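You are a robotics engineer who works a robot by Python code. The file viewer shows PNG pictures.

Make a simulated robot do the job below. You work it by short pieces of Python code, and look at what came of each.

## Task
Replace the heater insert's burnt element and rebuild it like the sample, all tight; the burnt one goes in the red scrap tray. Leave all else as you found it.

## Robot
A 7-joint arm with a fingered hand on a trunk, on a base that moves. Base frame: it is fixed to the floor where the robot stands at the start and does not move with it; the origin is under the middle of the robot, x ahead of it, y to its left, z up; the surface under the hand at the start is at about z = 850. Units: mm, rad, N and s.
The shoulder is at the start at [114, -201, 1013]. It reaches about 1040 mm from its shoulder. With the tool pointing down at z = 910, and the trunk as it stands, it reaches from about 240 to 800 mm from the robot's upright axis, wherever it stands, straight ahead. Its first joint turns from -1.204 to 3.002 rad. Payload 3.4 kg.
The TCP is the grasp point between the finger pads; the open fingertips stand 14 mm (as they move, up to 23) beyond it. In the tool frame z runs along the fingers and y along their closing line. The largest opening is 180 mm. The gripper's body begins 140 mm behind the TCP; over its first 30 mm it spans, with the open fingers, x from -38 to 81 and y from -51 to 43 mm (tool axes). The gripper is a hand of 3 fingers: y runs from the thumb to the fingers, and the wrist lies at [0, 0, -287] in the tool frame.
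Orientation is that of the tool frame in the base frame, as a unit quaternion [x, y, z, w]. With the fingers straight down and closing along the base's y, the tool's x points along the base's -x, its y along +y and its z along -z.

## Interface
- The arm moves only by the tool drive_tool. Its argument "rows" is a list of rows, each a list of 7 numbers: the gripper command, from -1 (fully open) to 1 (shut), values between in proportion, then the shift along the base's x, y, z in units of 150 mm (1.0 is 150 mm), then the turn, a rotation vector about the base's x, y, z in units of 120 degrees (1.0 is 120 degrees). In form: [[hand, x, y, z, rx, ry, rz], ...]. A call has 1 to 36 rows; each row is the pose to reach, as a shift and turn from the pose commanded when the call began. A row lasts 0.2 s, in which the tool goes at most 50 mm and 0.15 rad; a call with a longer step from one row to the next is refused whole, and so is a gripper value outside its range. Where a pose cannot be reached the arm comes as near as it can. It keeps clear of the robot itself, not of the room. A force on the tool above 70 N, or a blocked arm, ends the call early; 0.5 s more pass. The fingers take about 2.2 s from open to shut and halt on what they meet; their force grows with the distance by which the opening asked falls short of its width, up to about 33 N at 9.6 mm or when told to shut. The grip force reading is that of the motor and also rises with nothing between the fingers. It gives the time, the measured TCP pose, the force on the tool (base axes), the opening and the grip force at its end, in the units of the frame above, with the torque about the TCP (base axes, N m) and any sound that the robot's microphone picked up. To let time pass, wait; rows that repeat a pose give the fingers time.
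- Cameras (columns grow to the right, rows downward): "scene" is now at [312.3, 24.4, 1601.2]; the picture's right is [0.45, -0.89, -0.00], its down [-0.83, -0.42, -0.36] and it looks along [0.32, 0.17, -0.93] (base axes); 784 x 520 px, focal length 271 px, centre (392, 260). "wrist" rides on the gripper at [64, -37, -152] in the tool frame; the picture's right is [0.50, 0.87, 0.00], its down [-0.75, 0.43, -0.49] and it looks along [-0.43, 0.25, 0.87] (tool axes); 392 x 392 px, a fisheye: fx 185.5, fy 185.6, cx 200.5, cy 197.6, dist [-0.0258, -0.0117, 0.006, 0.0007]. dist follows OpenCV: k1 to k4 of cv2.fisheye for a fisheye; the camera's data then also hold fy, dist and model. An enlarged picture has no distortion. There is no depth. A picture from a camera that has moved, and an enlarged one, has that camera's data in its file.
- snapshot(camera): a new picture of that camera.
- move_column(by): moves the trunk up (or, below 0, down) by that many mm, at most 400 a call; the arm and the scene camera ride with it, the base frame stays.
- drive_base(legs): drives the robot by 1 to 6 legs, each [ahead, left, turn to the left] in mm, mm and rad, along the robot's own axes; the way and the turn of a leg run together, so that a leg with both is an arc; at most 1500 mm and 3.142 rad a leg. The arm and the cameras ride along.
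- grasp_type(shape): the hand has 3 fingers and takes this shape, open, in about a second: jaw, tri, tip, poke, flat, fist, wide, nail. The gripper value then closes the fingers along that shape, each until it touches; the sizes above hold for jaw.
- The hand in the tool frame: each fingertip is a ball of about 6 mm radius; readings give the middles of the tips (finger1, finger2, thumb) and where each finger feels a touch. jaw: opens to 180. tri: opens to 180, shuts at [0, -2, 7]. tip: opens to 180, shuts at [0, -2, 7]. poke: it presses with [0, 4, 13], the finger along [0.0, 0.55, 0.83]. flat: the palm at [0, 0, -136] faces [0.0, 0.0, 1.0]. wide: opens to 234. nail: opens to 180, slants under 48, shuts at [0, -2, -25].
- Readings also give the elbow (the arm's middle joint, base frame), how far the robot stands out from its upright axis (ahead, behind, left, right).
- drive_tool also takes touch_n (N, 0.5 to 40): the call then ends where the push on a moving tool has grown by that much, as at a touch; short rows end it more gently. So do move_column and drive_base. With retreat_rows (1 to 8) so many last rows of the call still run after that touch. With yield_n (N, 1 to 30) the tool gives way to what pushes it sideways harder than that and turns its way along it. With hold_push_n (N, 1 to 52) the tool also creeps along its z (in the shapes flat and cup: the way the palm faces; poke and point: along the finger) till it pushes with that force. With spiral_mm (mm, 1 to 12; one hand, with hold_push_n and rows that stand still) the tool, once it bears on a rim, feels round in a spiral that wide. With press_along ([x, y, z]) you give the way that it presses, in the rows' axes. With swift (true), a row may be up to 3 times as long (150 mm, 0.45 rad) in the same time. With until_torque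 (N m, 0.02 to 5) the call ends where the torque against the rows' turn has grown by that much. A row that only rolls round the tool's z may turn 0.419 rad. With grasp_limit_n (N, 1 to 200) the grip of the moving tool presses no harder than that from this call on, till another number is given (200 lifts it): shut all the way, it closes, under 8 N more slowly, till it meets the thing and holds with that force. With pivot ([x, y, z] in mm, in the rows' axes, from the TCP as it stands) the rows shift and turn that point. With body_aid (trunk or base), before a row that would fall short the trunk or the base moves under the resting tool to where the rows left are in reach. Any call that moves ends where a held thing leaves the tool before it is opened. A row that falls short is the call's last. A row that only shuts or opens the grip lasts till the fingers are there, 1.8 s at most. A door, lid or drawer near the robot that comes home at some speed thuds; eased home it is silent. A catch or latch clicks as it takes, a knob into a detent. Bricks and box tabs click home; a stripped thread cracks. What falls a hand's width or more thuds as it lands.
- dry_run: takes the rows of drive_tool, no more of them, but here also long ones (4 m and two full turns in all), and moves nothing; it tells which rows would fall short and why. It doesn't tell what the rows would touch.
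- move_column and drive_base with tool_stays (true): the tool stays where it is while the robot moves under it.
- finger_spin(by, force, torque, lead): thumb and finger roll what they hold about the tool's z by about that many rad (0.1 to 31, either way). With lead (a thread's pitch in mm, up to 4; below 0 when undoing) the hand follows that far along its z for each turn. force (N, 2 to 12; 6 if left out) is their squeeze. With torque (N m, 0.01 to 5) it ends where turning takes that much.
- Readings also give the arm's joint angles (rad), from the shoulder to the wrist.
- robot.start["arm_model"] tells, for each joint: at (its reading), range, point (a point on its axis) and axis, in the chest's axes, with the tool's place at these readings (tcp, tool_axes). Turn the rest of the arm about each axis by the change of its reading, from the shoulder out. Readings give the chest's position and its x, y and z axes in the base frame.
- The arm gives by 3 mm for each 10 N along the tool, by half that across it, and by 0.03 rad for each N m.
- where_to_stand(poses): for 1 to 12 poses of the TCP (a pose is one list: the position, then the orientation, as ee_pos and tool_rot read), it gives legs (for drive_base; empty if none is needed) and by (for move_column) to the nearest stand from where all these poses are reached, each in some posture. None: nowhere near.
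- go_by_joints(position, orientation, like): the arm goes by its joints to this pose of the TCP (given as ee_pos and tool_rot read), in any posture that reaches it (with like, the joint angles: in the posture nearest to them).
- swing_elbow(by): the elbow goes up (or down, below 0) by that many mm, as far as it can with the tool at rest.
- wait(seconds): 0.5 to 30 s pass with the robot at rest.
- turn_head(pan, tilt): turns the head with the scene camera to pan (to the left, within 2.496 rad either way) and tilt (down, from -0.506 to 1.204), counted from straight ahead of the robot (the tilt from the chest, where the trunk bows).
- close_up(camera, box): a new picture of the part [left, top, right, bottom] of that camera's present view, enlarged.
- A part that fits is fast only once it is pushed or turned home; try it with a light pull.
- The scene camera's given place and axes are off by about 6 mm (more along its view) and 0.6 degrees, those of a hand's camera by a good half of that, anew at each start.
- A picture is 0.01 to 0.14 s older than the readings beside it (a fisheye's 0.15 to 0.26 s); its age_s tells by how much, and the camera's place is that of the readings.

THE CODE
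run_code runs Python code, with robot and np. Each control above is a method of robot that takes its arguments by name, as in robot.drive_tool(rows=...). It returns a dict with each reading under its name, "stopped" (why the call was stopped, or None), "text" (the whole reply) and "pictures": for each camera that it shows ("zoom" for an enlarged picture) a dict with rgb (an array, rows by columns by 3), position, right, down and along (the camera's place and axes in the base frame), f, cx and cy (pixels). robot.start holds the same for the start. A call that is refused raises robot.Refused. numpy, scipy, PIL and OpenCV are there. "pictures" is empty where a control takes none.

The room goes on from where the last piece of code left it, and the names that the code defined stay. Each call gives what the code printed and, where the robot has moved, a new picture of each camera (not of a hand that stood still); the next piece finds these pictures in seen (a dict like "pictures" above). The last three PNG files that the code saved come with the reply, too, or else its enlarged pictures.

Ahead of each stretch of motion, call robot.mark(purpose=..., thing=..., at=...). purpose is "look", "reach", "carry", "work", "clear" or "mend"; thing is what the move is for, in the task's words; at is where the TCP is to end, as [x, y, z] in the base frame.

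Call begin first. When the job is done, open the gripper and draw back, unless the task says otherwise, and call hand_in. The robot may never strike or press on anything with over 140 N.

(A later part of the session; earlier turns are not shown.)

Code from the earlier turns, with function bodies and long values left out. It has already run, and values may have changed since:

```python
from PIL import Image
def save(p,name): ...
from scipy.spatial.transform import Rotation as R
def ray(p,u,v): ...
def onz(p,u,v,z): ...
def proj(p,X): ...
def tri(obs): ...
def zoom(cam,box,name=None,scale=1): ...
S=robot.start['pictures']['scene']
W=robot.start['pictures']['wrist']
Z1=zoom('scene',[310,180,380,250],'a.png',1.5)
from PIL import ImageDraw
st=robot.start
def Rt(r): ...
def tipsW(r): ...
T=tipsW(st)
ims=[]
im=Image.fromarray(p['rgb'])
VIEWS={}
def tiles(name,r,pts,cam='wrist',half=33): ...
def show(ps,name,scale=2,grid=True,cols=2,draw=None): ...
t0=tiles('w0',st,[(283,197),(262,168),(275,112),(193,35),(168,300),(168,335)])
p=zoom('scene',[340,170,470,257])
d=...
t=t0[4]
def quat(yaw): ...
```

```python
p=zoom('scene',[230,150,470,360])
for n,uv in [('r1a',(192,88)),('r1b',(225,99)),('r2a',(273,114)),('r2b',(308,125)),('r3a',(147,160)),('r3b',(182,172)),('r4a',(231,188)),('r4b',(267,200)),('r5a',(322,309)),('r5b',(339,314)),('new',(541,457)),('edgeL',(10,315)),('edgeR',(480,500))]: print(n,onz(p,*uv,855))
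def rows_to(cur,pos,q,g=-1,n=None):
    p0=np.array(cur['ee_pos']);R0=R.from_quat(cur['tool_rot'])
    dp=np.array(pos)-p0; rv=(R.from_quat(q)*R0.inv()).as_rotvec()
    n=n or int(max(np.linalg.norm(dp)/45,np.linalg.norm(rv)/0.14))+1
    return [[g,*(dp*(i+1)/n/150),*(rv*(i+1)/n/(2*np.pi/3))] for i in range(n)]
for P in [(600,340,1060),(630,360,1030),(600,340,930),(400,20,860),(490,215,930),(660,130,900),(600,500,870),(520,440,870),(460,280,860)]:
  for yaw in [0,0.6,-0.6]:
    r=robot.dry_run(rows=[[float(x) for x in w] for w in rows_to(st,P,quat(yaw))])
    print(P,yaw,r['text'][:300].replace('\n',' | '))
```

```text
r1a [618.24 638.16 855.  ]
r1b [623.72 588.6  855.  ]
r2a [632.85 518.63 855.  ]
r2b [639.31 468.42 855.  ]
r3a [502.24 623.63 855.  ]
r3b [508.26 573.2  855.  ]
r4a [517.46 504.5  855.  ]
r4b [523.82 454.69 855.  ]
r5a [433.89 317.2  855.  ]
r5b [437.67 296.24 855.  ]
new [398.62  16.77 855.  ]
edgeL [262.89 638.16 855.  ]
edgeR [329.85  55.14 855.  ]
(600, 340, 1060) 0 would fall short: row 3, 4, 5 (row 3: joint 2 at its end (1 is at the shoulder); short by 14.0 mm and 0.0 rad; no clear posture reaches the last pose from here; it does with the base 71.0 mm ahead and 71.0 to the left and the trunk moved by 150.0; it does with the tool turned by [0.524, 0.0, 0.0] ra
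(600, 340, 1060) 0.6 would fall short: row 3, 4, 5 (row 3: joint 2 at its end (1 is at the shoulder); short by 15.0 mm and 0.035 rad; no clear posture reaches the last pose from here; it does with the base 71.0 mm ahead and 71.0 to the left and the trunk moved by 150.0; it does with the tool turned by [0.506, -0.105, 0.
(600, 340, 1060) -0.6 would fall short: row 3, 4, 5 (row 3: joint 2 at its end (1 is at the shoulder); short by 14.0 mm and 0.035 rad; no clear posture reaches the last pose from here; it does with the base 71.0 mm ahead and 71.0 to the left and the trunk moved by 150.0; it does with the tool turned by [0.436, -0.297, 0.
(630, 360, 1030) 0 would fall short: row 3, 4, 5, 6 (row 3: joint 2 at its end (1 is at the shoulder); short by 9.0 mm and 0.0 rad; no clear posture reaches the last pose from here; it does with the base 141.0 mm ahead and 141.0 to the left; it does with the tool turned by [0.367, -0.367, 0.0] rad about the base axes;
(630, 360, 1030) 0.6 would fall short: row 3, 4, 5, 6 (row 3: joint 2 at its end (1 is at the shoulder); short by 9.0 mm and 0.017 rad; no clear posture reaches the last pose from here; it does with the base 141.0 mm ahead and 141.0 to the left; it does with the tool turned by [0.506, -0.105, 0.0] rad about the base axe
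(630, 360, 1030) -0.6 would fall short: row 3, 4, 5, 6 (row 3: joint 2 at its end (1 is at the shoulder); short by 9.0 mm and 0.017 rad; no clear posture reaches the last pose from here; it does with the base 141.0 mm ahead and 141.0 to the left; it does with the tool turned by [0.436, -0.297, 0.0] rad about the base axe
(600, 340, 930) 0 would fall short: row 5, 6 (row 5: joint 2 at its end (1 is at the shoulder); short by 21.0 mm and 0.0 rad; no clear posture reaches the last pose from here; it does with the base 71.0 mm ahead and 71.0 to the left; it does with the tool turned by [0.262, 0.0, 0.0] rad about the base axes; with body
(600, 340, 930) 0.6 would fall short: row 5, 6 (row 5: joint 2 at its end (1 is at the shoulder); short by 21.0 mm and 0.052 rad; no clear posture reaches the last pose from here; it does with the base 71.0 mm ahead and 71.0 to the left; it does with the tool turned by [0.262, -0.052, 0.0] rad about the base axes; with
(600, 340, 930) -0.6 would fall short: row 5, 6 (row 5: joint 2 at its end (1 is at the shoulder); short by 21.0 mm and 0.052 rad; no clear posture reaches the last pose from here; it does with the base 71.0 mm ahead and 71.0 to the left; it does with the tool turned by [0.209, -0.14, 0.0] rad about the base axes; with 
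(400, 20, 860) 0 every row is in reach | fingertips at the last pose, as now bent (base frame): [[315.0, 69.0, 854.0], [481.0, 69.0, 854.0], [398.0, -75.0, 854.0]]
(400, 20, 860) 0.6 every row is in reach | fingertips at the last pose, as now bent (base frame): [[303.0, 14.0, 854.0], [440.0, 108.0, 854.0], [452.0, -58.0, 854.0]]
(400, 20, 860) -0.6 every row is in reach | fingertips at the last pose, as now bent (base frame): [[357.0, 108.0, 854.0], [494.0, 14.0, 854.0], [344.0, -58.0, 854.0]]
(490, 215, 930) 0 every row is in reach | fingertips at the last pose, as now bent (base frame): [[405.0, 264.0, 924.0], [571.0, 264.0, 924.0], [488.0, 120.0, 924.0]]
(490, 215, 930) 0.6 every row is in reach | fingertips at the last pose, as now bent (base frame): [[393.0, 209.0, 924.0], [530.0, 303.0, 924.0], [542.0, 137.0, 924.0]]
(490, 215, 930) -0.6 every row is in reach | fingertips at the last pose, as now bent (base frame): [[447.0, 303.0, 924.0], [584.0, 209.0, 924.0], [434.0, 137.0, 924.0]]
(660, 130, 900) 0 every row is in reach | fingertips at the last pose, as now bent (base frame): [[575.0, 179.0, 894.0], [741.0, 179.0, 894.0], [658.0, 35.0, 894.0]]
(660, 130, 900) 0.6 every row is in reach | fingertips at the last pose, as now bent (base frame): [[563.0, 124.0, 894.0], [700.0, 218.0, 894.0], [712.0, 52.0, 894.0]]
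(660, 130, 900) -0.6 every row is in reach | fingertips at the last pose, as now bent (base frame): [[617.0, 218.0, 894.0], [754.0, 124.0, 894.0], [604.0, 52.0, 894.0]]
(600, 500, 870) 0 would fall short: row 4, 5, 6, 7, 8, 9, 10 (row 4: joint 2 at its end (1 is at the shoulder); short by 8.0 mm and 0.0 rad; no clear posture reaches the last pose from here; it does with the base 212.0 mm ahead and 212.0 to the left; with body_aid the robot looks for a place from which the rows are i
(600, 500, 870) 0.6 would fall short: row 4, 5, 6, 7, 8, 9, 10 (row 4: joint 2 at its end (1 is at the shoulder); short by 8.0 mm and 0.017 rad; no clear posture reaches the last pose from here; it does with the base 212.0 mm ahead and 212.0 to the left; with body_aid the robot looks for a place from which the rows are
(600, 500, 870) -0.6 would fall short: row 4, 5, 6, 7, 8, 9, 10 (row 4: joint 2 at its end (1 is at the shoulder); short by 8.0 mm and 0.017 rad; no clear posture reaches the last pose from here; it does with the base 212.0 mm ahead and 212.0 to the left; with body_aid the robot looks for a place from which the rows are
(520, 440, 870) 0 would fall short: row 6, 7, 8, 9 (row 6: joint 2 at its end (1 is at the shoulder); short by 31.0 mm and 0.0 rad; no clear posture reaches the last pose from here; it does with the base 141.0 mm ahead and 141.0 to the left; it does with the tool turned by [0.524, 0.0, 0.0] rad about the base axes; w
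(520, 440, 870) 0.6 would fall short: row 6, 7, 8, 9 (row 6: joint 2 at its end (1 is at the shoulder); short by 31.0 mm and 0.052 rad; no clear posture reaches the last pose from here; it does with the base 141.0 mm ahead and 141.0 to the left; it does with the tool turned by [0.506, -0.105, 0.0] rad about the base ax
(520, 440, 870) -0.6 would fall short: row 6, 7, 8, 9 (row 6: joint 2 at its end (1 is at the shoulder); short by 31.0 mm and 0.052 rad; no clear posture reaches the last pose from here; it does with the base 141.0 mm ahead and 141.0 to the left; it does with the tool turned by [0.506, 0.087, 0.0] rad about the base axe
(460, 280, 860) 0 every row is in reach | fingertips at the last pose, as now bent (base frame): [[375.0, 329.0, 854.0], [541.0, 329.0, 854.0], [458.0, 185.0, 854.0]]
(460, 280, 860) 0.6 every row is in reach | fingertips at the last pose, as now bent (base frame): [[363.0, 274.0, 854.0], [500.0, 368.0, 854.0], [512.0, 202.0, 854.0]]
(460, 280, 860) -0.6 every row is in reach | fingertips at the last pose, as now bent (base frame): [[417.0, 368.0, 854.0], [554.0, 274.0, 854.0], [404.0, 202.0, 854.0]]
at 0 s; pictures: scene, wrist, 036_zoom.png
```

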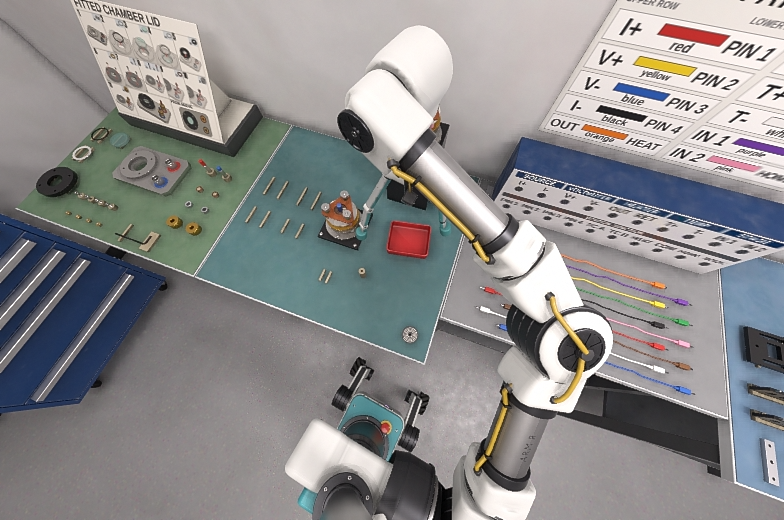

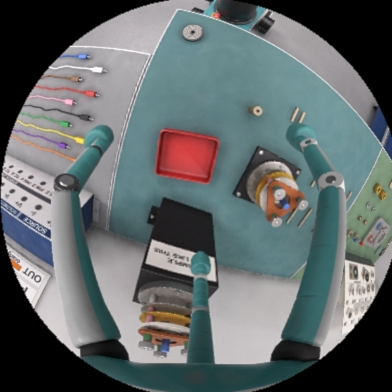

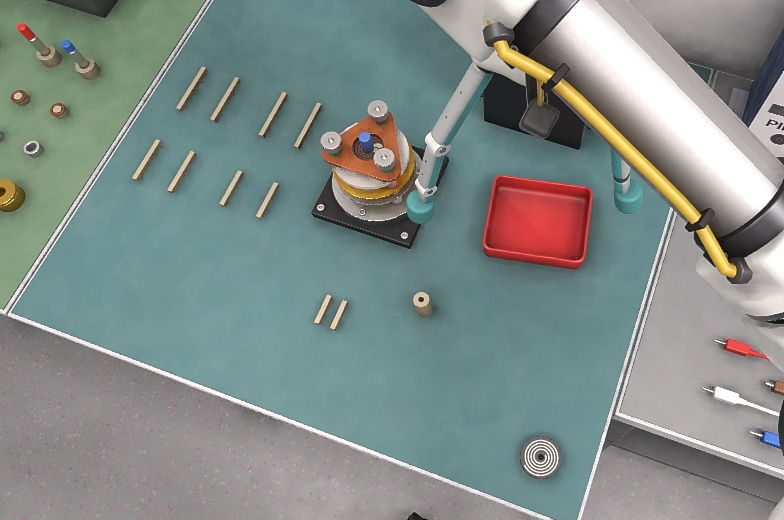

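```python
from scipy.optimize import least_squares
AM=st['arm_model']; AX=np.array(AM['axis']);AX/=np.linalg.norm(AX,axis=1)[:,None];PT=np.array(AM['point']);Q0=np.array(AM['at']);RG=np.array(AM['range'])
def fk(q):
    Rm=np.eye(3);t=np.zeros(3);el=None
    for i in range(7):
        Ri=R.from_rotvec(AX[i]*(q[i]-Q0[i])).as_matrix(); ti=PT[i]-Ri@PT[i]
        t=Rm@ti+t; Rm=Rm@Ri
        if i==3: el=Rm@PT[3]+t
    return Rm@np.array(AM['tcp'])+t, Rm@np.array(AM['tool_axes']).T, el
C=np.array(st['chest axes']).T; cp=np.array(st['chest position'])
p,Rm,el=fk(Q0); print(C@p+cp,C@el+cp)
def ik(P,q,C,cp):
    Rd=C.T@R.from_quat(q).as_matrix(); pd=C.T@(np.array(P)-cp)
    mid=RG.mean(1);h=(RG[:,1]-RG[:,0])/2
    def f(x):
        p,Rm,_=fk(x); return np.r_[(p-pd),300*R.from_matrix(Rm@Rd.T).as_rotvec(),2*((x-mid)/h)**4]
    s=least_squares(f,np.clip(Q0,RG[:,0]+.01,RG[:,1]-.01),bounds=(RG[:,0],RG[:,1]))
    return s.x,np.linalg.norm(s.fun[:6]),np.minimum(s.x-RG[:,0],RG[:,1]-s.x)
for sh in [(0,300,0),(0,400,0),(0,400,100),(40,400,100),(0,450,150)]:
    print(sh)
    for P in [(600,340,1080),(630,360,980),(400,20,860),(400,20,1050),(490,215,930),(660,130,900),(520,480,870),(520,480,1060),(420,380,860)]:
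        x,e,m=ik(P,quat(0),C,cp+np.array(sh)); print('  ',P,round(e,1),x,m.argmin()+1,m.min().round(2))
for n,uv,z in [('wheelL',(362,362),50),('wheelR',(422,398),50),('cart wheel',(163,286),30),('cart wheel2',(97,383),30),('cart corner',(165,280),120)]: print(n,onz(S,*uv,z))
```

```text
[ 580.75  149.12 1094.43] [ 437.2  -148.23 1218.25]
(0, 300, 0)
   (600, 340, 1080) 0.0 [ 2.6   0.22 -1.58  1.39  2.24 -1.82 -0.32] 6 0.19
   (630, 360, 980) 0.0 [ 2.45  0.21 -1.63  1.49  2.11 -1.68 -0.29] 6 0.33
   (400, 20, 860) 17.5 [ 2.97  1.32 -2.16  2.51  2.12 -1.66 -0.43] 4 0.0
   (400, 20, 1050) 0.1 [ 2.9   1.17 -1.62  2.19  2.46 -2.01 -0.35] 6 0.0
   (490, 215, 930) 0.0 [ 2.44  0.73 -1.53  2.21  2.14 -1.64 -0.06] 4 0.3
   (660, 130, 900) 0.0 [ 2.37  0.7  -1.75  1.76  1.95 -1.64 -0.54] 6 0.37
   (520, 480, 870) 0.0 [ 2.3   0.04 -1.57  1.75  1.97 -1.51  0.12] 2 0.44
   (520, 480, 1060) 0.0 [ 2.57 -0.03 -1.44  1.38  2.23 -1.78 -0.05] 6 0.23
   (420, 380, 860) 0.0 [ 2.32  0.31 -1.51  2.25  2.01 -1.46  0.36] 4 0.27
(0, 400, 0)
   (600, 340, 1080) 0.0 [ 2.63  0.44 -1.63  1.54  2.24 -1.84 -0.4 ] 6 0.17
   (630, 360, 980) 0.0 [ 2.47  0.44 -1.66  1.64  2.1  -1.69 -0.36] 6 0.32
   (400, 20, 860) 0.0 [ 0.73  2.08 -0.14  2.47  2.1  -1.39 -0.86] 4 0.04
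   (400, 20, 1050) 56.3 [ 2.97  1.33 -1.79  2.17  2.29 -2.01 -0.57] 6 0.0
   (490, 215, 930) 0.0 [ 2.48  0.98 -1.57  2.26  2.13 -1.72 -0.24] 4 0.25
   (660, 130, 900) 0.0 [ 2.39  0.87 -1.78  1.74  1.91 -1.69 -0.71] 6 0.32
   (520, 480, 870) 0.0 [ 2.31  0.3  -1.59  1.98  1.98 -1.51  0.1 ] 6 0.5
   (520, 480, 1060) 0.0 [ 2.57  0.23 -1.45  1.63  2.26 -1.77 -0.06] 6 0.24
   (420, 380, 860) 0.0 [ 2.35  0.59 -1.52  2.42  2.05 -1.48  0.25] 4 0.09
(0, 400, 100)
   (600, 340, 1080) 0.0 [ 2.49  0.53 -1.64  1.77  2.12 -1.7  -0.31] 6 0.31
   (630, 360, 980) 0.0 [ 2.32  0.49 -1.69  1.8   1.96 -1.57 -0.28] 6 0.44
   (400, 20, 860) 6.2 [ 0.24  2.57 -0.29  2.51  2.15 -0.63 -1.05] 2 0.0
   (400, 20, 1050) 11.6 [ 2.97  1.49 -1.91  2.34  2.18 -2.01 -0.59] 6 0.0
   (490, 215, 930) 0.0 [ 2.3   1.03 -1.66  2.4   1.9  -1.59 -0.2 ] 4 0.11
   (660, 130, 900) 0.0 [ 2.19  0.92 -1.76  1.84  1.75 -1.57 -0.67] 6 0.44
   (520, 480, 870) 0.0 [ 2.16  0.3  -1.7   2.06  1.77 -1.41  0.16] 4 0.45
   (520, 480, 1060) 0.0 [ 2.44  0.28 -1.51  1.85  2.13 -1.63  0.03] 6 0.38
   (420, 380, 860) 0.1 [ 2.18  0.58 -1.7   2.51  1.73 -1.39  0.33] 4 0.0
(40, 400, 100)
   (600, 340, 1080) 0.0 [ 2.5   0.57 -1.59  1.9   2.15 -1.7  -0.21] 6 0.31
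   (630, 360, 980) 0.0 [ 2.34  0.54 -1.67  1.94  1.97 -1.56 -0.19] 6 0.45
   (400, 20, 860) 28.0 [ 0.3   2.57 -0.36  2.51  2.24 -0.67 -1.19] 4 0.0
   (400, 20, 1050) 0.0 [ 0.91  2.16 -0.03  2.4   2.35 -1.59 -0.93] 4 0.11
   (490, 215, 930) 0.4 [ 2.42  1.07 -1.75  2.51  1.95 -1.54 -0.15] 4 0.0
   (660, 130, 900) 0.0 [ 2.2   1.   -1.74  1.99  1.75 -1.58 -0.6 ] 6 0.43
   (520, 480, 870) 0.0 [ 2.17  0.3  -1.69  2.17  1.77 -1.4   0.27] 4 0.34
   (520, 480, 1060) 0.0 [ 2.44  0.3  -1.45  1.96  2.16 -1.62  0.13] 6 0.39
   (420, 380, 860) 14.7 [ 2.97  0.1  -2.27  2.51  2.28 -0.57  0.  ] 4 0.0
(0, 450, 150)
   (600, 340, 1080) 0.0 [ 2.43  0.66 -1.67  1.9   2.04 -1.65 -0.33] 6 0.36
   (630, 360, 980) 0.0 [ 2.25  0.62 -1.73  1.9   1.86 -1.53 -0.31] 6 0.48
   (400, 20, 860) 0.0 [ 0.75  1.95 -0.68  2.48  1.62 -1.17 -0.87] 4 0.03
   (400, 20, 1050) 0.0 [ 0.83  2.11 -0.21  2.33  2.15 -1.5  -1.03] 4 0.18
   (490, 215, 930) 0.0 [ 2.17  1.17 -1.69  2.44  1.75 -1.58 -0.31] 4 0.08
   (660, 130, 900) 0.0 [ 2.06  1.01 -1.73  1.83  1.66 -1.53 -0.76] 6 0.47
   (520, 480, 870) 0.0 [ 2.06  0.43 -1.75  2.16  1.64 -1.39  0.15] 4 0.35
   (520, 480, 1060) 0.0 [ 2.38  0.42 -1.56  2.02  2.06 -1.57  0.03] 6 0.44
   (420, 380, 860) 16.7 [ 1.35  0.62 -1.09  2.51  1.45 -2.01  0.2 ] 4 0.0
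wheelL [245.99 177.17  50.  ]
wheelR [ 234.61 -181.76   50.  ]
cart wheel [  76.1  1454.99   30.  ]
cart wheel2 [-484.07 1382.94   30.  ]
cart corner [ 121.52 1388.48  120.  ]
at 0 s; pictures: none, as the robot has not moved
```

```python
for sh in [(0,230,0),(0,260,0),(-30,260,0),(-30,290,0),(20,240,0)]:
    out=[]
    for P in [(600,340,1070),(635,350,1050),(400,17,857),(420,60,1000),(490,215,930),(660,130,900),(520,480,870),(520,480,1050),(420,380,860)]:
        x,e,m=ik(P,quat(0),C,cp+np.array(sh)); out.append(f"{e:.0f}/j{m.argmin()+1}:{m.min():.2f}")
    print(sh,out)
```

```text
(0, 230, 0) ['0/j6:0.20', '0/j6:0.21', '24/j1:0.00', '0/j6:0.18', '0/j4:0.38', '0/j6:0.40', '0/j2:0.26', '0/j2:0.18', '0/j4:0.43']
(0, 260, 0) ['0/j6:0.20', '0/j6:0.22', '23/j1:0.00', '0/j6:0.14', '0/j4:0.34', '0/j6:0.39', '0/j2:0.34', '0/j6:0.24', '0/j4:0.35']
(-30, 260, 0) ['0/j6:0.19', '0/j6:0.20', '4/j4:0.00', '0/j6:0.15', '0/j6:0.39', '0/j6:0.38', '0/j2:0.32', '0/j6:0.22', '0/j4:0.42']
(-30, 290, 0) ['0/j6:0.20', '0/j6:0.21', '1/j4:0.00', '0/j6:0.11', '0/j6:0.37', '0/j6:0.37', '0/j2:0.40', '0/j6:0.23', '0/j4:0.36']
(20, 240, 0) ['0/j6:0.21', '0/j6:0.23', '37/j4:0.00', '0/j6:0.16', '0/j4:0.31', '0/j6:0.39', '0/j2:0.29', '0/j2:0.23', '0/j4:0.36']
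at 0 s; pictures: none, as the robot has not moved
```

```python
for sh in [(-50,260,0),(-70,260,0),(-70,290,0),(-90,290,0)]:
    out=[]
    for P in [(600,340,1070),(635,350,1050),(400,17,857),(400,17,960),(490,215,930),(660,130,900),(520,480,870),(520,480,1050),(420,380,860)]:
        x,e,m=ik(P,quat(0),C,cp+np.array(sh)); out.append(f"{e:.0f}/j{m.argmin()+1}:{m.min():.2f}")
    print(sh,out)
```

```text
(-50, 260, 0) ['0/j6:0.18', '0/j6:0.18', '0/j4:0.03', '0/j6:0.15', '0/j6:0.39', '0/j6:0.38', '0/j2:0.31', '0/j6:0.20', '0/j4:0.47']
(-70, 260, 0) ['0/j6:0.16', '0/j6:0.15', '0/j4:0.09', '0/j6:0.17', '0/j6:0.39', '0/j6:0.38', '0/j2:0.29', '0/j2:0.17', '0/j6:0.52']
(-70, 290, 0) ['0/j6:0.17', '0/j6:0.17', '0/j4:0.10', '0/j6:0.13', '0/j6:0.37', '0/j6:0.37', '0/j2:0.38', '0/j6:0.21', '0/j4:0.46']
(-90, 290, 0) ['0/j6:0.16', '0/j6:0.13', '0/j4:0.16', '0/j6:0.14', '0/j6:0.37', '0/j6:0.37', '0/j2:0.36', '0/j6:0.19', '0/j4:0.51']
at 0 s; pictures: none, as the robot has not moved
```

```python
robot.mark(purpose='reach',thing='knurled nut of the heater insert',at=[522,407,1091])
r=robot.grasp_type(shape='tip'); print(r['text'])
r=robot.drive_base(legs=[[-65,260,0]]); print(r['text'])
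cur=r
```

```text
t: 0.9
ee_pos: [586.0, 146.5, 1090.7]
tool_rot: [-0.001, 1.0, 0.001, 0.0]
force: [-0.5, 0.2, -0.3]
wrist_torque: [0.03, 0.01, -0.01]
width: 180.1
gripper_force: 0.0
shape: tip
fingertips: [[83.3, 47.8, 7.0], [-83.2, 48.2, 6.8], [0.0, -96.3, 6.6]]
joint angles: [2.433, -0.056, -1.244, 1.176, 1.997, -2.011, -0.154]
elbow: [436.5, -148.8, 1218.3]
trunk travel left (down, up): [-125.0, 417.0]
robot x, y, heading: [1.0, 1.7, 0.003]
stands out: [679.0, 256.0, 238.0, 264.0]
chest position: [100.6, -0.7, 1018.4]
chest axes: [[0.9467, 0.0004, -0.3222], [0.0, 1.0, 0.0012], [0.3222, -0.0011, 0.9467]]
head pan, tilt: [0.471, 1.201]
t: 3.3
ee_pos: [521.8, 416.6, 1091.7]
tool_rot: [-0.001, 1.0, 0.001, 0.0]
force: [-0.3, -0.3, -0.1]
wrist_torque: [0.02, 0.0, 0.01]
width: 180.1
gripper_force: 0.1
shape: tip
fingertips: [[83.3, 47.8, 7.0], [-83.2, 48.2, 6.8], [0.0, -96.3, 6.6]]
joint angles: [2.433, -0.058, -1.244, 1.173, 1.997, -2.011, -0.154]
elbow: [373.6, 121.0, 1214.5]
trunk travel left (down, up): [-125.0, 417.0]
robot x, y, heading: [-65.7, 270.2, -0.001]
stands out: [679.0, 269.0, 261.0, 264.0]
chest position: [36.2, 266.1, 1018.3]
chest axes: [[0.9467, 0.0018, -0.3222], [-0.0016, 1.0, 0.001], [0.3222, -0.0005, 0.9467]]
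head pan, tilt: [0.471, 1.201]
at 3 s; pictures: scene, wrist
```

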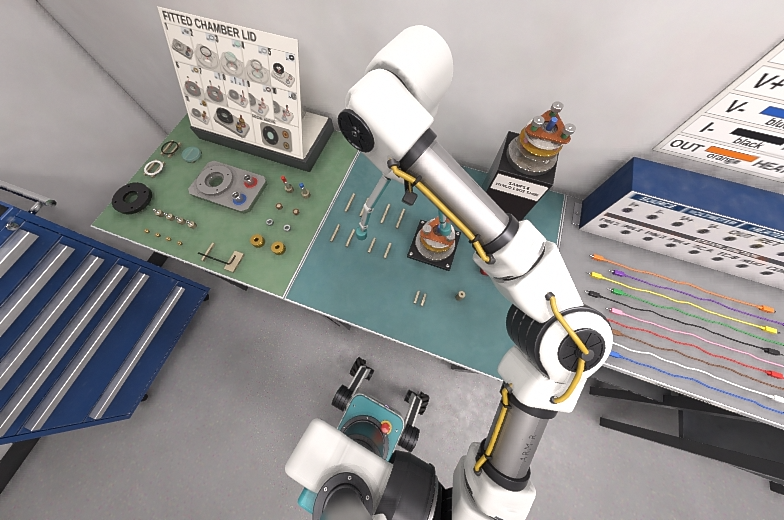

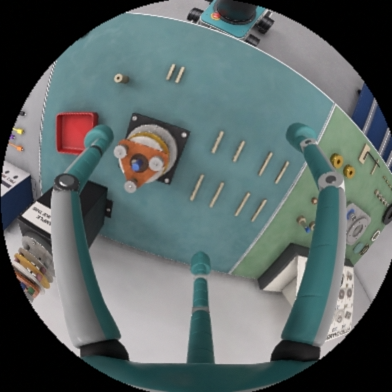

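```python
t1=tiles('w1',cur,[(143,162),(158,145),(148,78),(220,170)])
show(t1[:2],'a.png'); show(t1[2:4],'b.png')
s1=tiles('s1',cur,[(540,140),(437,240),(437,295)],cam='scene')
show(s1[:2],'c.png',scale=1.5,cols=1)
```

```text
at 3 s; pictures: a.png, b.png, c.png
```

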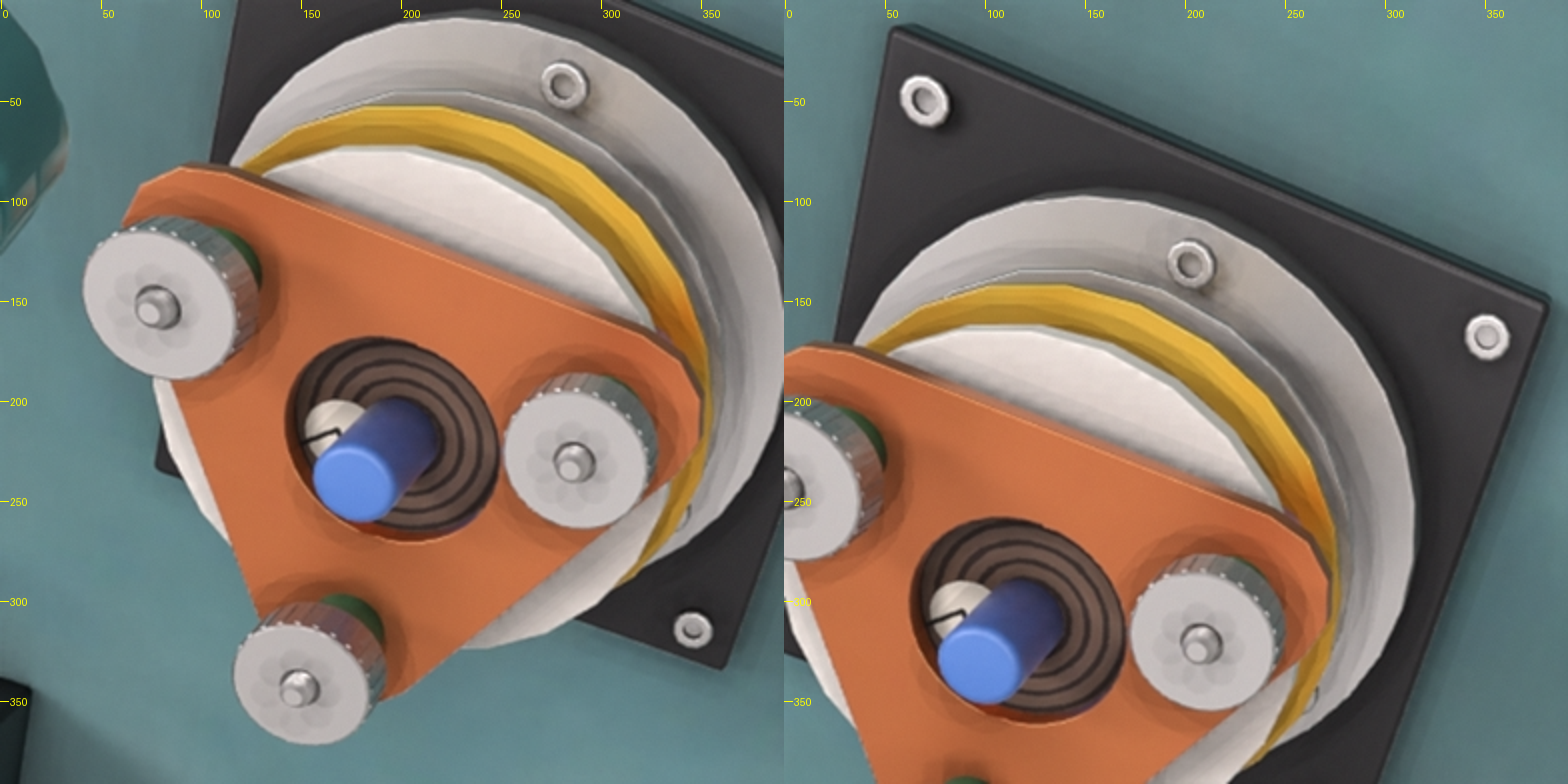

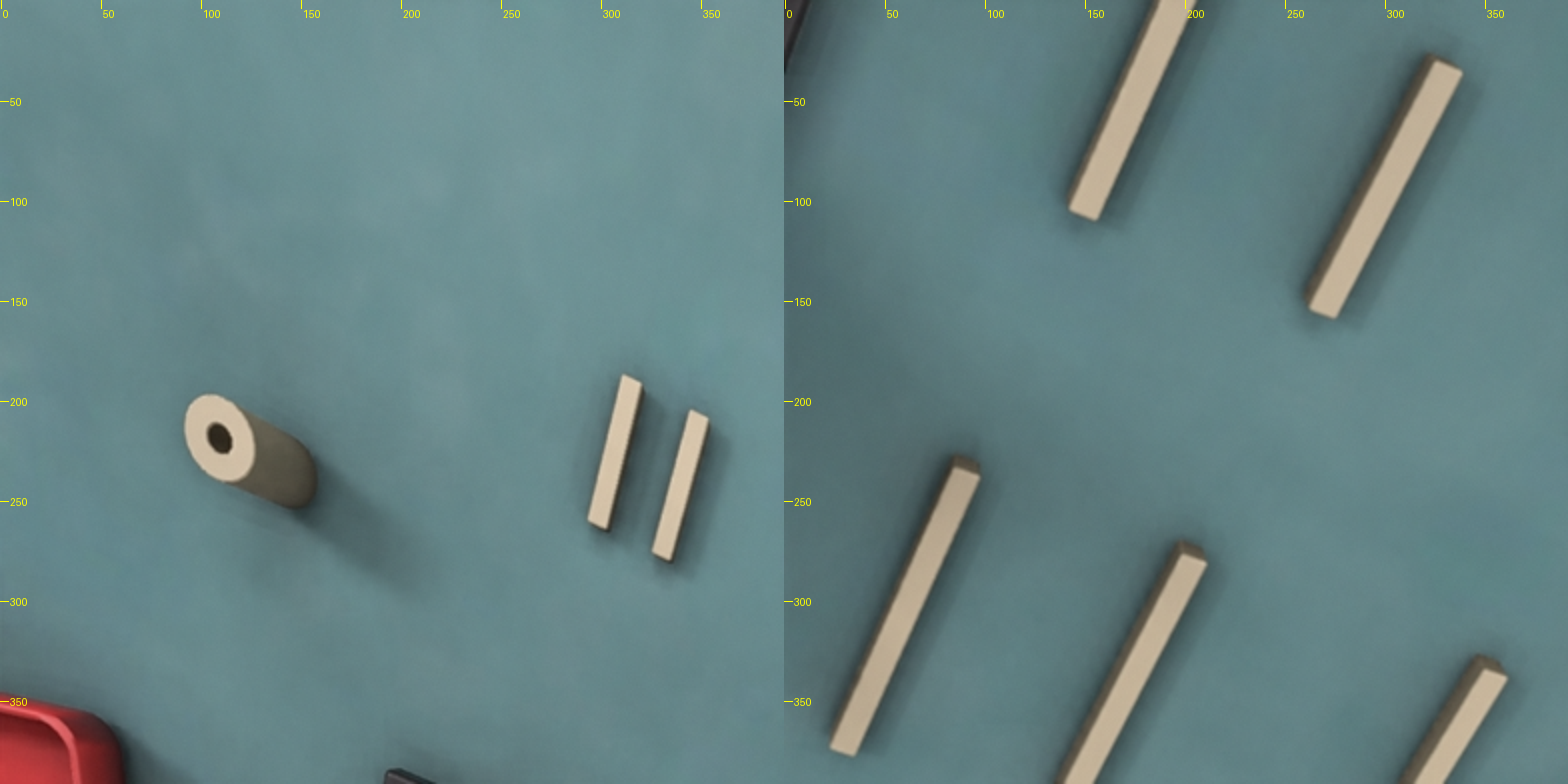

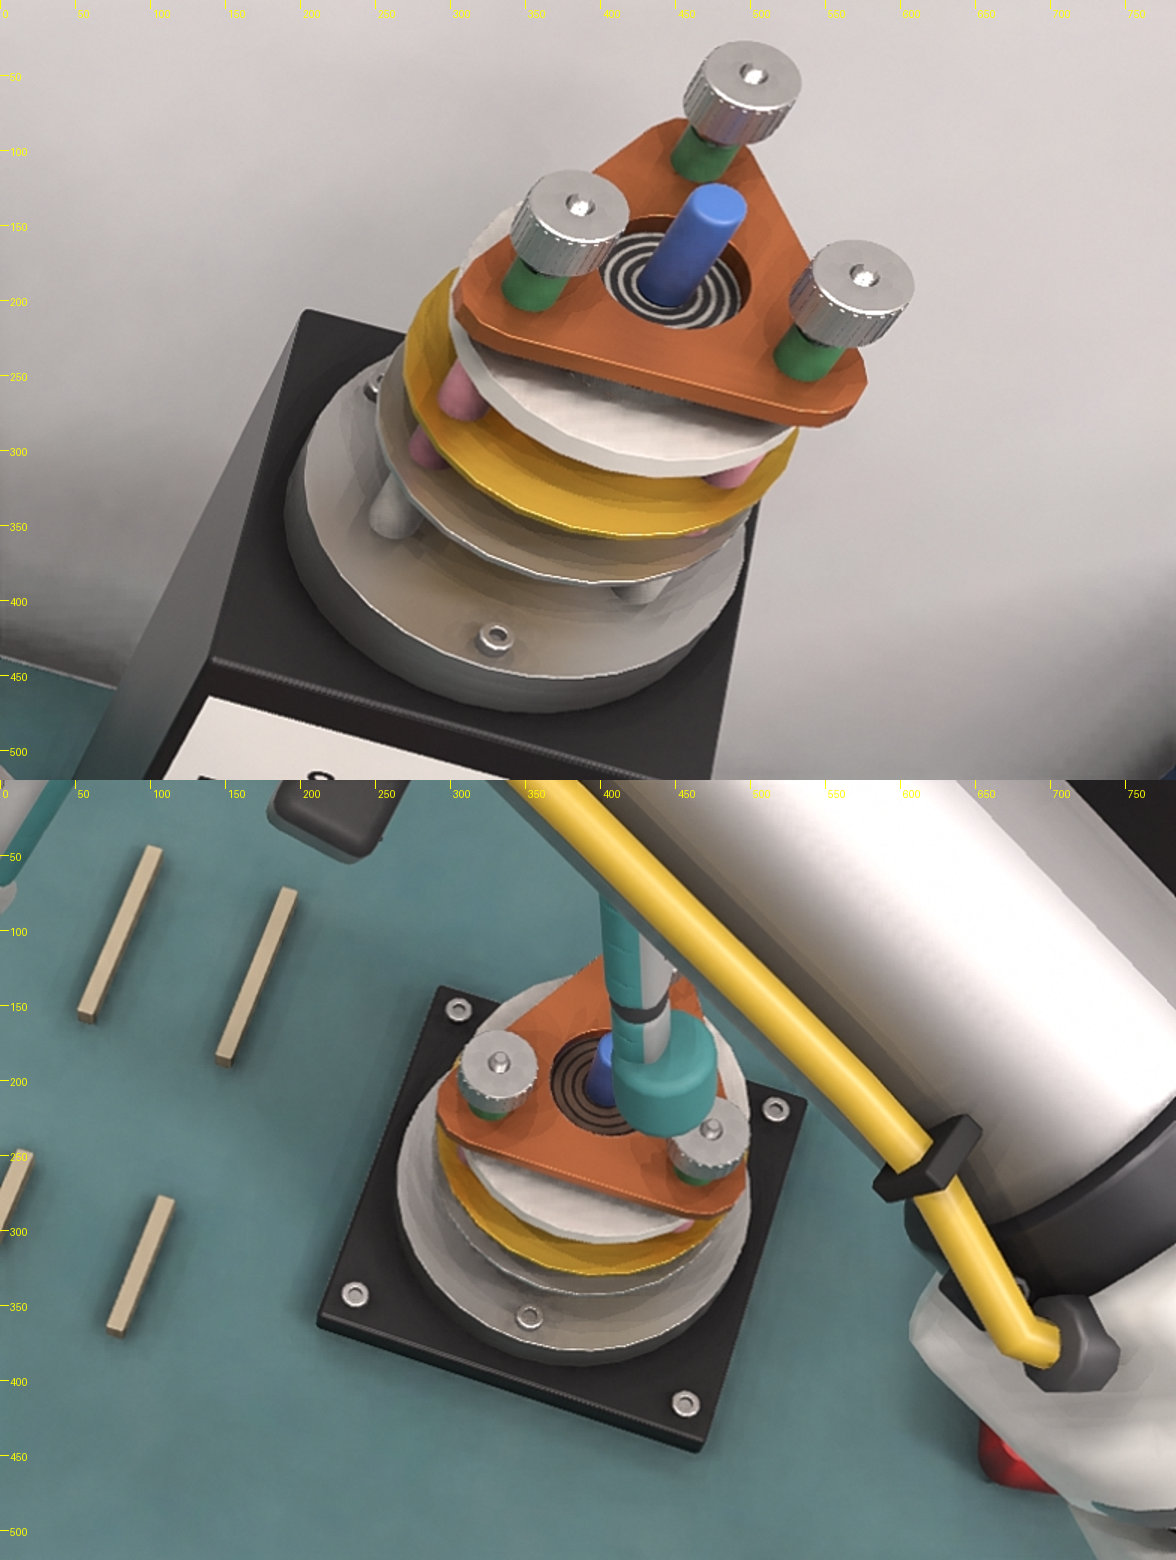

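```python
OBS=[] # (view, cam, picture, name, u, v)
def add(view,cam,p,scale,off,d):
    for n,(x,y) in d.items(): OBS.append((view,cam,p,n,(x-off[0])/scale,(y-off[1])/scale))
add('w0','w',t0[0],2,(0,0),dict(nN=(310,363),nL=(587,474),nF=(283,638),pin=(386,490),sm=(343,100),sL=(529,143),tN=(319,377),tL=(601,486),tF=(288,653)))
add('w0','w',t0[1],2,(784,0),dict(sN=(1131,263),sFR=(881,692)))
add('w0','w',t0[2],2,(0,0),dict(hold=(165,485),r5b0=(556,394),r5b1=(467,538),r5a0=(619,429)))
add('w0','w',t0[3],2,(784,0),dict(new=(1188,478)))
add('w1','w',t1[0],2,(0,0),dict(nN=(160,305),nL=(578,458),nF=(302,686),pin=(353,483),sm=(563,86),sFL=(692,629),tN=(151,312),tL=(572,468),tF=(295,693)))
add('w1','w',t1[1],2,(784,0),dict(sN=(924,101),sL=(1486,337)))
add('w1','w',t1[2],2,(0,0),dict(hold=(220,438),r5b0=(632,379),r5b1=(598,524),r5a0=(699,413)))
add('s1','s',s1[1],1.5,(0,780),dict(nL=(498,1066),sL=(355,1294),sN=(685,1403),sm=(529,1316),sFL=(458,1009),sFR=(776,1109)))
add('s0','s',Z1,1.5,(0,0),dict(nL=(370,299),nF=(579,157),nN=(608,375),pin=(521,283),sL=(323,598),sN=(700,724),sm=(509,619)))
pb=zoom('scene',[305,245,435,350]); 
pS=dict(pb); 
for k in ('position','right','down','along'): pS[k]=S[k]
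add('s0','s',pS,1,(0,0),dict(hold=(351.5,128.5),new=(590.5,443.5),r5b0=(198.5,131),r5b1=(174.5,187),r5a0=(167,120.5)))
CAL={'w':np.zeros(6),'s':np.zeros(6)}
def corr(p,d,e=None):
    q=dict(p); M=np.stack([p['right'],p['down'],p['along']],1)
    U,_,Vt=np.linalg.svd(M); M=U@Vt
    if e is not None: d=d+e
    M2=M@R.from_rotvec(d[3:]).as_matrix()
    q['position']=p['position']+M@d[:3]; q['right'],q['down'],q['along']=M2.T
    return q
PTS={}
def bundle(extra=None,verbose=True,sp=0.5,sr=0.002):
    names=sorted({o[3] for o in OBS}); views=sorted({o[0] for o in OBS})
    X0=[]
    for n in names:
        ob=[(o[2],o[4],o[5]) for o in OBS if o[3]==n]
        X0.append(PTS[n] if n in PTS else (tri(ob)[0] if len(ob)>1 else onz(*ob[0],900)))
    x0=np.r_[CAL['w'],CAL['s'],np.zeros(6*len(views)),np.ravel(X0)]
    def un(x):
        return {'w':x[:6],'s':x[6:12]},{v:x[12+6*i:18+6*i] for i,v in enumerate(views)},{n:x[12+6*len(views)+3*i:][:3] for i,n in enumerate(names)}
    def f(x):
        c,e,P=un(x); res=[]
        for v,cam,p,n,u,w in OBS: res+=list((proj(corr(p,c[cam],e[v]),P[n])[0]-[u,w])/0.8)
        res+=list(c['w']/([2.5]*3+[.005]*3))+list(c['s']/([5]*3+[.009]*3))
        for v in views: res+=list(e[v]/([sp]*3+[sr]*3))
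        if extra: res+=list(extra(P,c,e))
        return np.array(res)
    s=least_squares(f,x0,x_scale='jac'); c,e,P=un(s.x)
    cov=np.linalg.pinv(s.jac.T@s.jac); sd=un(np.sqrt(np.diag(cov)))
    CAL.update(c); PTS.update(P); global VE; VE=e
    if verbose:
        print('rms',np.sqrt(np.mean(s.fun[:2*len(OBS)]**2))*.8,'max',np.abs(s.fun[:2*len(OBS)]).max()*.8,OBS[np.abs(s.fun[:2*len(OBS)]).argmax()//2][0::3])
        for k in c: print(k,c[k][:3],c[k][3:]*1000,'sd',sd[0][k][:3],sd[0][k][3:]*1000)
        for v in views: print(v,e[v][:3],e[v][3:]*1000)
        for n in names: print(n,P[n],sd[2][n])
    return s
def ex(P,c,e): return [(P['nL'][2]-P['nN'][2])/.3,(P['nL'][2]-P['nF'][2])/.3,(P['sL'][2]-P['sN'][2])/.2,(P['sL'][2]-P['sFL'][2])/.2,(P['sL'][2]-P['sFR'][2])/.2]
s=bundle(ex)
```

```text
rms 7.341128436643416 max 30.03624406201078 ('s0', 'r5b1')
w [-2.5   5.41  7.34] [20.22 16.36  2.18] sd [2.27 2.29 2.28] [3.88 2.74 2.78]
s [ -8.08  26.05 -26.23] [14.39 -2.38 -0.25] sd [2.76 3.   2.78] [4.21 3.11 3.26]
s0 [ 0.16  1.07 -1.  ] [-0.78  6.63  3.38]
s1 [-0.24 -0.81  0.74] [ 1.49 -6.75 -3.39]
w0 [0.69 1.21 0.58] [ 0.31 -5.81  3.19]
w1 [-0.78 -1.   -0.29] [ 2.93  8.43 -2.85]
hold [474.17 211.62 883.64] [2.78 2.5  2.93]
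nF [628.97 346.26 966.58] [2.75 2.54 2.7 ]
nL [569.79 370.08 966.83] [2.68 2.51 2.68]
nN [578.7  307.07 967.01] [2.66 2.48 2.68]
new [378.15  10.44 835.64] [3.   2.64 3.35]
pin [592.33 340.98 964.44] [2.69 2.51 2.71]
r5a0 [412.01 309.24 879.86] [2.8  2.54 2.93]
r5b0 [414.54 290.38 878.79] [2.8  2.53 2.93]
r5b1 [425.32 305.67 821.91] [2.93 2.61 3.2 ]
sFL [637.58 404.67 860.08] [3.12 2.73 3.01]
sFR [653.18 291.4  860.13] [3.05 2.65 3.01]
sL [526.89 389.07 860.01] [2.88 2.65 3.01]
sN [542.05 277.25 859.75] [2.85 2.55 3.  ]
sm [540.7  334.06 873.51] [2.84 2.57 2.97]
tF [629.21 346.31 969.31] [2.73 2.53 2.74]
tL [570.38 369.59 971.55] [2.68 2.51 2.7 ]
tN [579.35 307.3  971.86] [2.66 2.48 2.66]
at 3 s; pictures: 077_zoom.png
```

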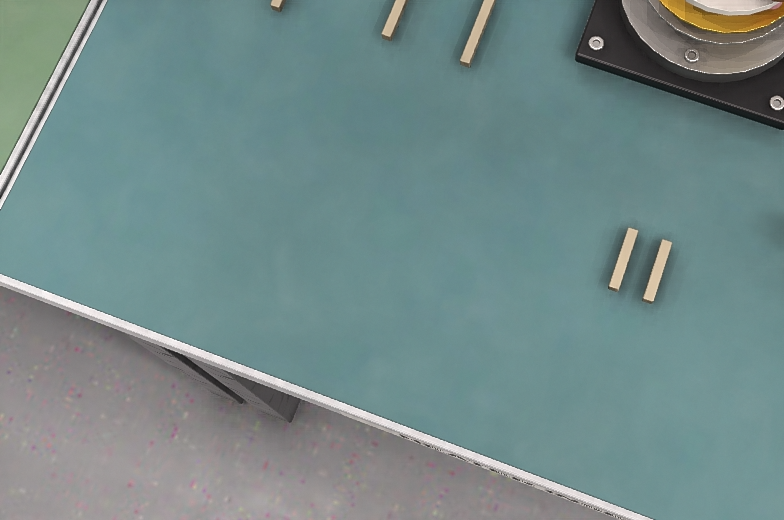

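```python
OBS=[o for o in OBS if not (o[0]=='s0' and o[3].startswith('r5'))]
add('s0','s',pS,1,(0,0),dict(r5b1=(198.5,131),r5b0=(174.5,187),r5a0=(143.5,176)))
PTS={};CAL={'w':np.zeros(6),'s':np.zeros(6)}
s=bundle(ex)
for a,b in [('nL','nN'),('nL','nF'),('nN','nF'),('sL','sN'),('sL','sFL')]: print(a,b,np.linalg.norm(PTS[a]-PTS[b]))
```

```text
rms 0.3553564902639305 max 0.9766523176583064 ('w0', 'tF')
w [-0.68  0.82  1.05] [-1.29  1.64  7.  ] sd [2.27 2.29 2.27] [3.87 2.75 2.77]
s [-2.45  3.97 -3.74] [-4.25 -5.48 -2.72] sd [2.71 2.95 2.71] [4.26 3.08 3.27]
s0 [ 0.05  0.06 -0.04] [-0.42  0.39 -0.2 ]
s1 [-0.08 -0.02  0.  ] [ 0.21 -0.66  0.07]
w0 [0.07 0.28 0.  ] [-1.23  0.16  0.6 ]
w1 [-0.1  -0.24  0.04] [1.02 0.1  0.52]
hold [476.64 210.91 893.94] [2.76 2.48 2.89]
nF [628.15 341.79 975.43] [2.73 2.52 2.68]
nL [570.36 365.82 975.36] [2.66 2.5  2.67]
nN [578.38 303.62 975.57] [2.65 2.47 2.66]
new [388.09  17.95 861.34] [2.94 2.6  3.29]
pin [592.18 336.96 972.92] [2.68 2.5  2.69]
r5a0 [404.8  312.7  861.79] [2.85 2.56 3.01]
r5b0 [407.39 293.01 861.62] [2.85 2.54 3.01]
r5b1 [442.46 298.09 861.83] [2.84 2.55 3.02]
sFL [639.44 399.13 868.99] [3.1  2.7  2.99]
sFR [653.55 289.23 868.98] [3.04 2.64 2.99]
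sL [530.06 384.96 868.99] [2.87 2.63 2.98]
sN [544.22 275.3  868.96] [2.84 2.54 2.98]
sm [543.04 330.95 882.81] [2.83 2.56 2.94]
tF [628.26 341.81 979.1 ] [2.72 2.52 2.72]
tL [570.31 366.01 979.31] [2.67 2.5  2.68]
tN [578.47 303.8  979.64] [2.65 2.47 2.65]
nL nN 62.719077496559564
nL nF 62.58491107215554
nN nF 62.72434608510141
sL sN 110.57506509297961
sL sFL 110.29103732674595
at 3 s; pictures: none, as the robot has not moved
```

```python
from scipy.interpolate import PchipInterpolator
def g_of(w): return float(np.clip(1-w/90,-1,1))
def yaw_of(r):
    M=Rt(r); return np.arctan2(-M[1,0],-M[0,0])
STATE={'g':-1.0}
def brief(r):
    M=Rt(r)
    print('t',r['t'],'pos',r['ee_pos'],'yaw %.1f'%np.degrees(yaw_of(r)),'tilt',(M[:2,2]*1000).round(1),'F',r['force'],'T',r['wrist_torque'],'w',r['width'],'gf',r['gripper_force'],'stop',r['stopped'])
    known=('t:','ee_pos','tool_rot','force:','wrist_torque','width','gripper_force','shape','joint angles','elbow','trunk','robot x','stands out','chest','head pan')
    for l in r['text'].split('\n'):
        if not l.startswith(known): print('   ',l)
def plan(way,yaw=None,w=None,step=35,nmin=1,wspan=(0,1),yspan=(0,1),rnd=25,start=None,hold=0):
    c=start or cur
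    p0=np.array(c['ee_pos']); R0=R.from_quat(c['tool_rot'])
    P=[p0]+[np.array(x,float) for x in way]
    # round the corners
    Q=[P[0]]
    for i in range(1,len(P)-1):
        a,b,cc=P[i-1],P[i],P[i+1]; la=np.linalg.norm(b-a); lb=np.linalg.norm(cc-b)
        ra=min(rnd,la*.5); rb=min(rnd,lb*.5)
        s_=b+(a-b)/max(la,1e-6)*ra; e_=b+(cc-b)/max(lb,1e-6)*rb
        for t in np.linspace(0,1,9): Q.append((1-t)**2*s_+2*t*(1-t)*b+t*t*e_)
    Q.append(P[-1]); Q=np.array(Q)
    L=np.r_[0,np.cumsum(np.linalg.norm(np.diff(Q,axis=0),axis=1)+1e-9)]
    rv=np.zeros(3) if yaw is None else (R.from_quat(quat(yaw))*R0.inv()).as_rotvec()
    n=max(nmin,int(np.ceil(1.35*L[-1]/step)),int(np.ceil(1.4*np.linalg.norm(rv)/0.14/(yspan[1]-yspan[0]))))
    g0=STATE['g']; g1=g0 if w is None else g_of(w)
    rows=[]
    for i in range(1,n+1):
        t=i/n; s_=0.35*t+0.65*(3*t*t-2*t**3)
        p=np.array([np.interp(s_*L[-1],L,Q[:,k]) for k in range(3)])
        fy=np.clip((s_-yspan[0])/(yspan[1]-yspan[0]),0,1); fw=np.clip((t-wspan[0])/(wspan[1]-wspan[0]),0,1)
        rows.append([g0+(g1-g0)*fw,*((p-p0)/150),*(rv*fy/(2*np.pi/3))])
    rows+= [rows[-1]]*hold
    return [[float(x) for x in w_] for w_ in rows]
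LOG=[]
def run(rows,quiet=False,**kw):
    global cur
    r=robot.drive_tool(rows=rows,**kw); cur=r; STATE['g']=rows[-1][0]; LOG.append(r)
    if not quiet: brief(r)
    return r
def go(way,yaw=None,w=None,kw={},**k): return run(plan(way,yaw,w,**k),**kw)
def mark(purpose,thing,at): robot.mark(purpose=purpose,thing=thing,at=[float(round(x,1)) for x in at])
YN=np.radians(-22.5); YC=np.radians(37.5)
tgt=PTS['nL']+[0,0,40]
mark('reach','left knurled nut',PTS['nL']+[0,0,1])
rows=plan([tgt+[-5,5,25],tgt],YN,38,nmin=10,wspan=(0,.85))
print(robot.dry_run(rows=rows)['text'])
run(rows); print(cur['joint angles'])
```

```text
every row is in reach
fingertips at the last pose, as now bent (base frame): [[510.0, 442.0, 1009.0], [664.0, 379.0, 1008.0], [532.0, 277.0, 1009.0]]
t 6.7 pos [567.7, 366.4, 1015.8] yaw -22.5 tilt [-3.1 -5.5] F [-0.4, 0.7, -0.3] T [-0.03, -0.03, 0.03] w 37.2 gf 0.0 stop None
    fingertips: [[21.8, 11.8, 8.0], [-22.3, 12.7, 7.0], [0.0, -25.6, 7.4]]
    joints allow a turn about the tool's z of: [3.316, -3.142]
[2.442, 0.089, -1.524, 1.316, 2.082, -1.792, 0.119]
at 7 s; pictures: scene, wrist
```

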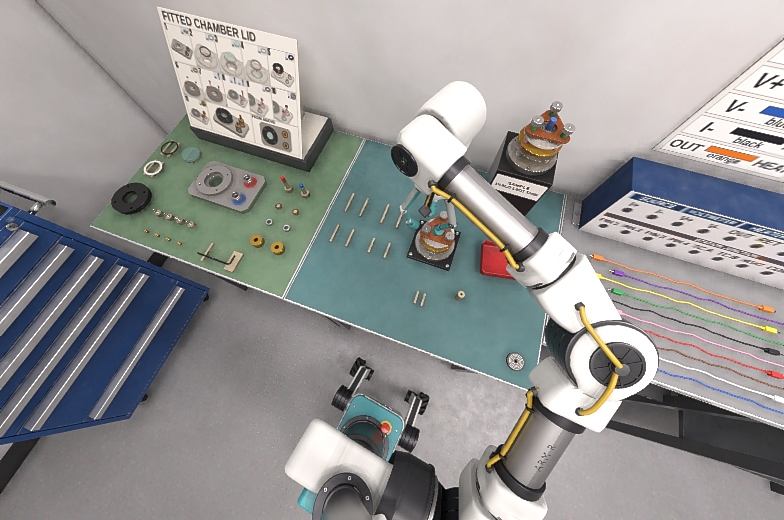

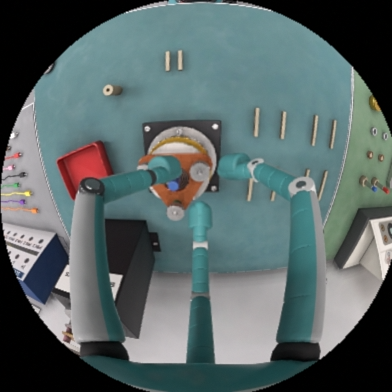

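```python
t2=tiles('w2',cur,[(190,190),(182,145),(140,78),(200,190)])
t2[3]=zoom('wrist',[145,135,255,245])
def dr_pts(names,cam='w',e=None):
    def f(p,d,sc):
        q=corr(p,CAL[cam],e)
        for n in names:
            X=PTS[n] if isinstance(n,str) else n
            u=proj(q,X)[0]*sc; d.line([u[0]-5,u[1],u[0]+5,u[1]],fill='red'); d.line([u[0],u[1]-5,u[0],u[1]+5],fill='red')
    return f
def dr_tips(r,cam='w'):
    def f(p,d,sc):
        q=corr(p,CAL[cam])
        for X in tipsW(r):
            u=proj(q,X)[0]*sc; rr=6*p['f']/((X-q['position'])@q['along'])*sc
            d.ellipse([u[0]-rr,u[1]-rr,u[0]+rr,u[1]+rr],outline='red')
    return f
show(t2[:2],'a.png'); show(t2[2:3],'b.png');show(t2[3:4],'c.png',scale=3,draw=dr_tips(cur))
for i,ns in enumerate([['nL','nF','pin','tL'],['sN','sL','sm'],['hold','r5b0','r5b1','r5a0']]):
    for n in ns: print(n,proj(corr(t2[i],CAL['w']),PTS[n])[0]*2+[784*(i==1),0])
```

```text
nL [526.73 176.3 ]
nF [238.49 649.45]
pin [215.57 335.69]
tL [528.88 191.21]
sN [803.48 205.28]
sL [1561.81  203.46]
sm [1175.96  262.58]
hold [237.81 540.55]
r5b0 [638.5  242.04]
r5b1 [657.53 445.66]
r5a0 [726.9  241.11]
at 7 s; pictures: a.png, b.png, c.png
```

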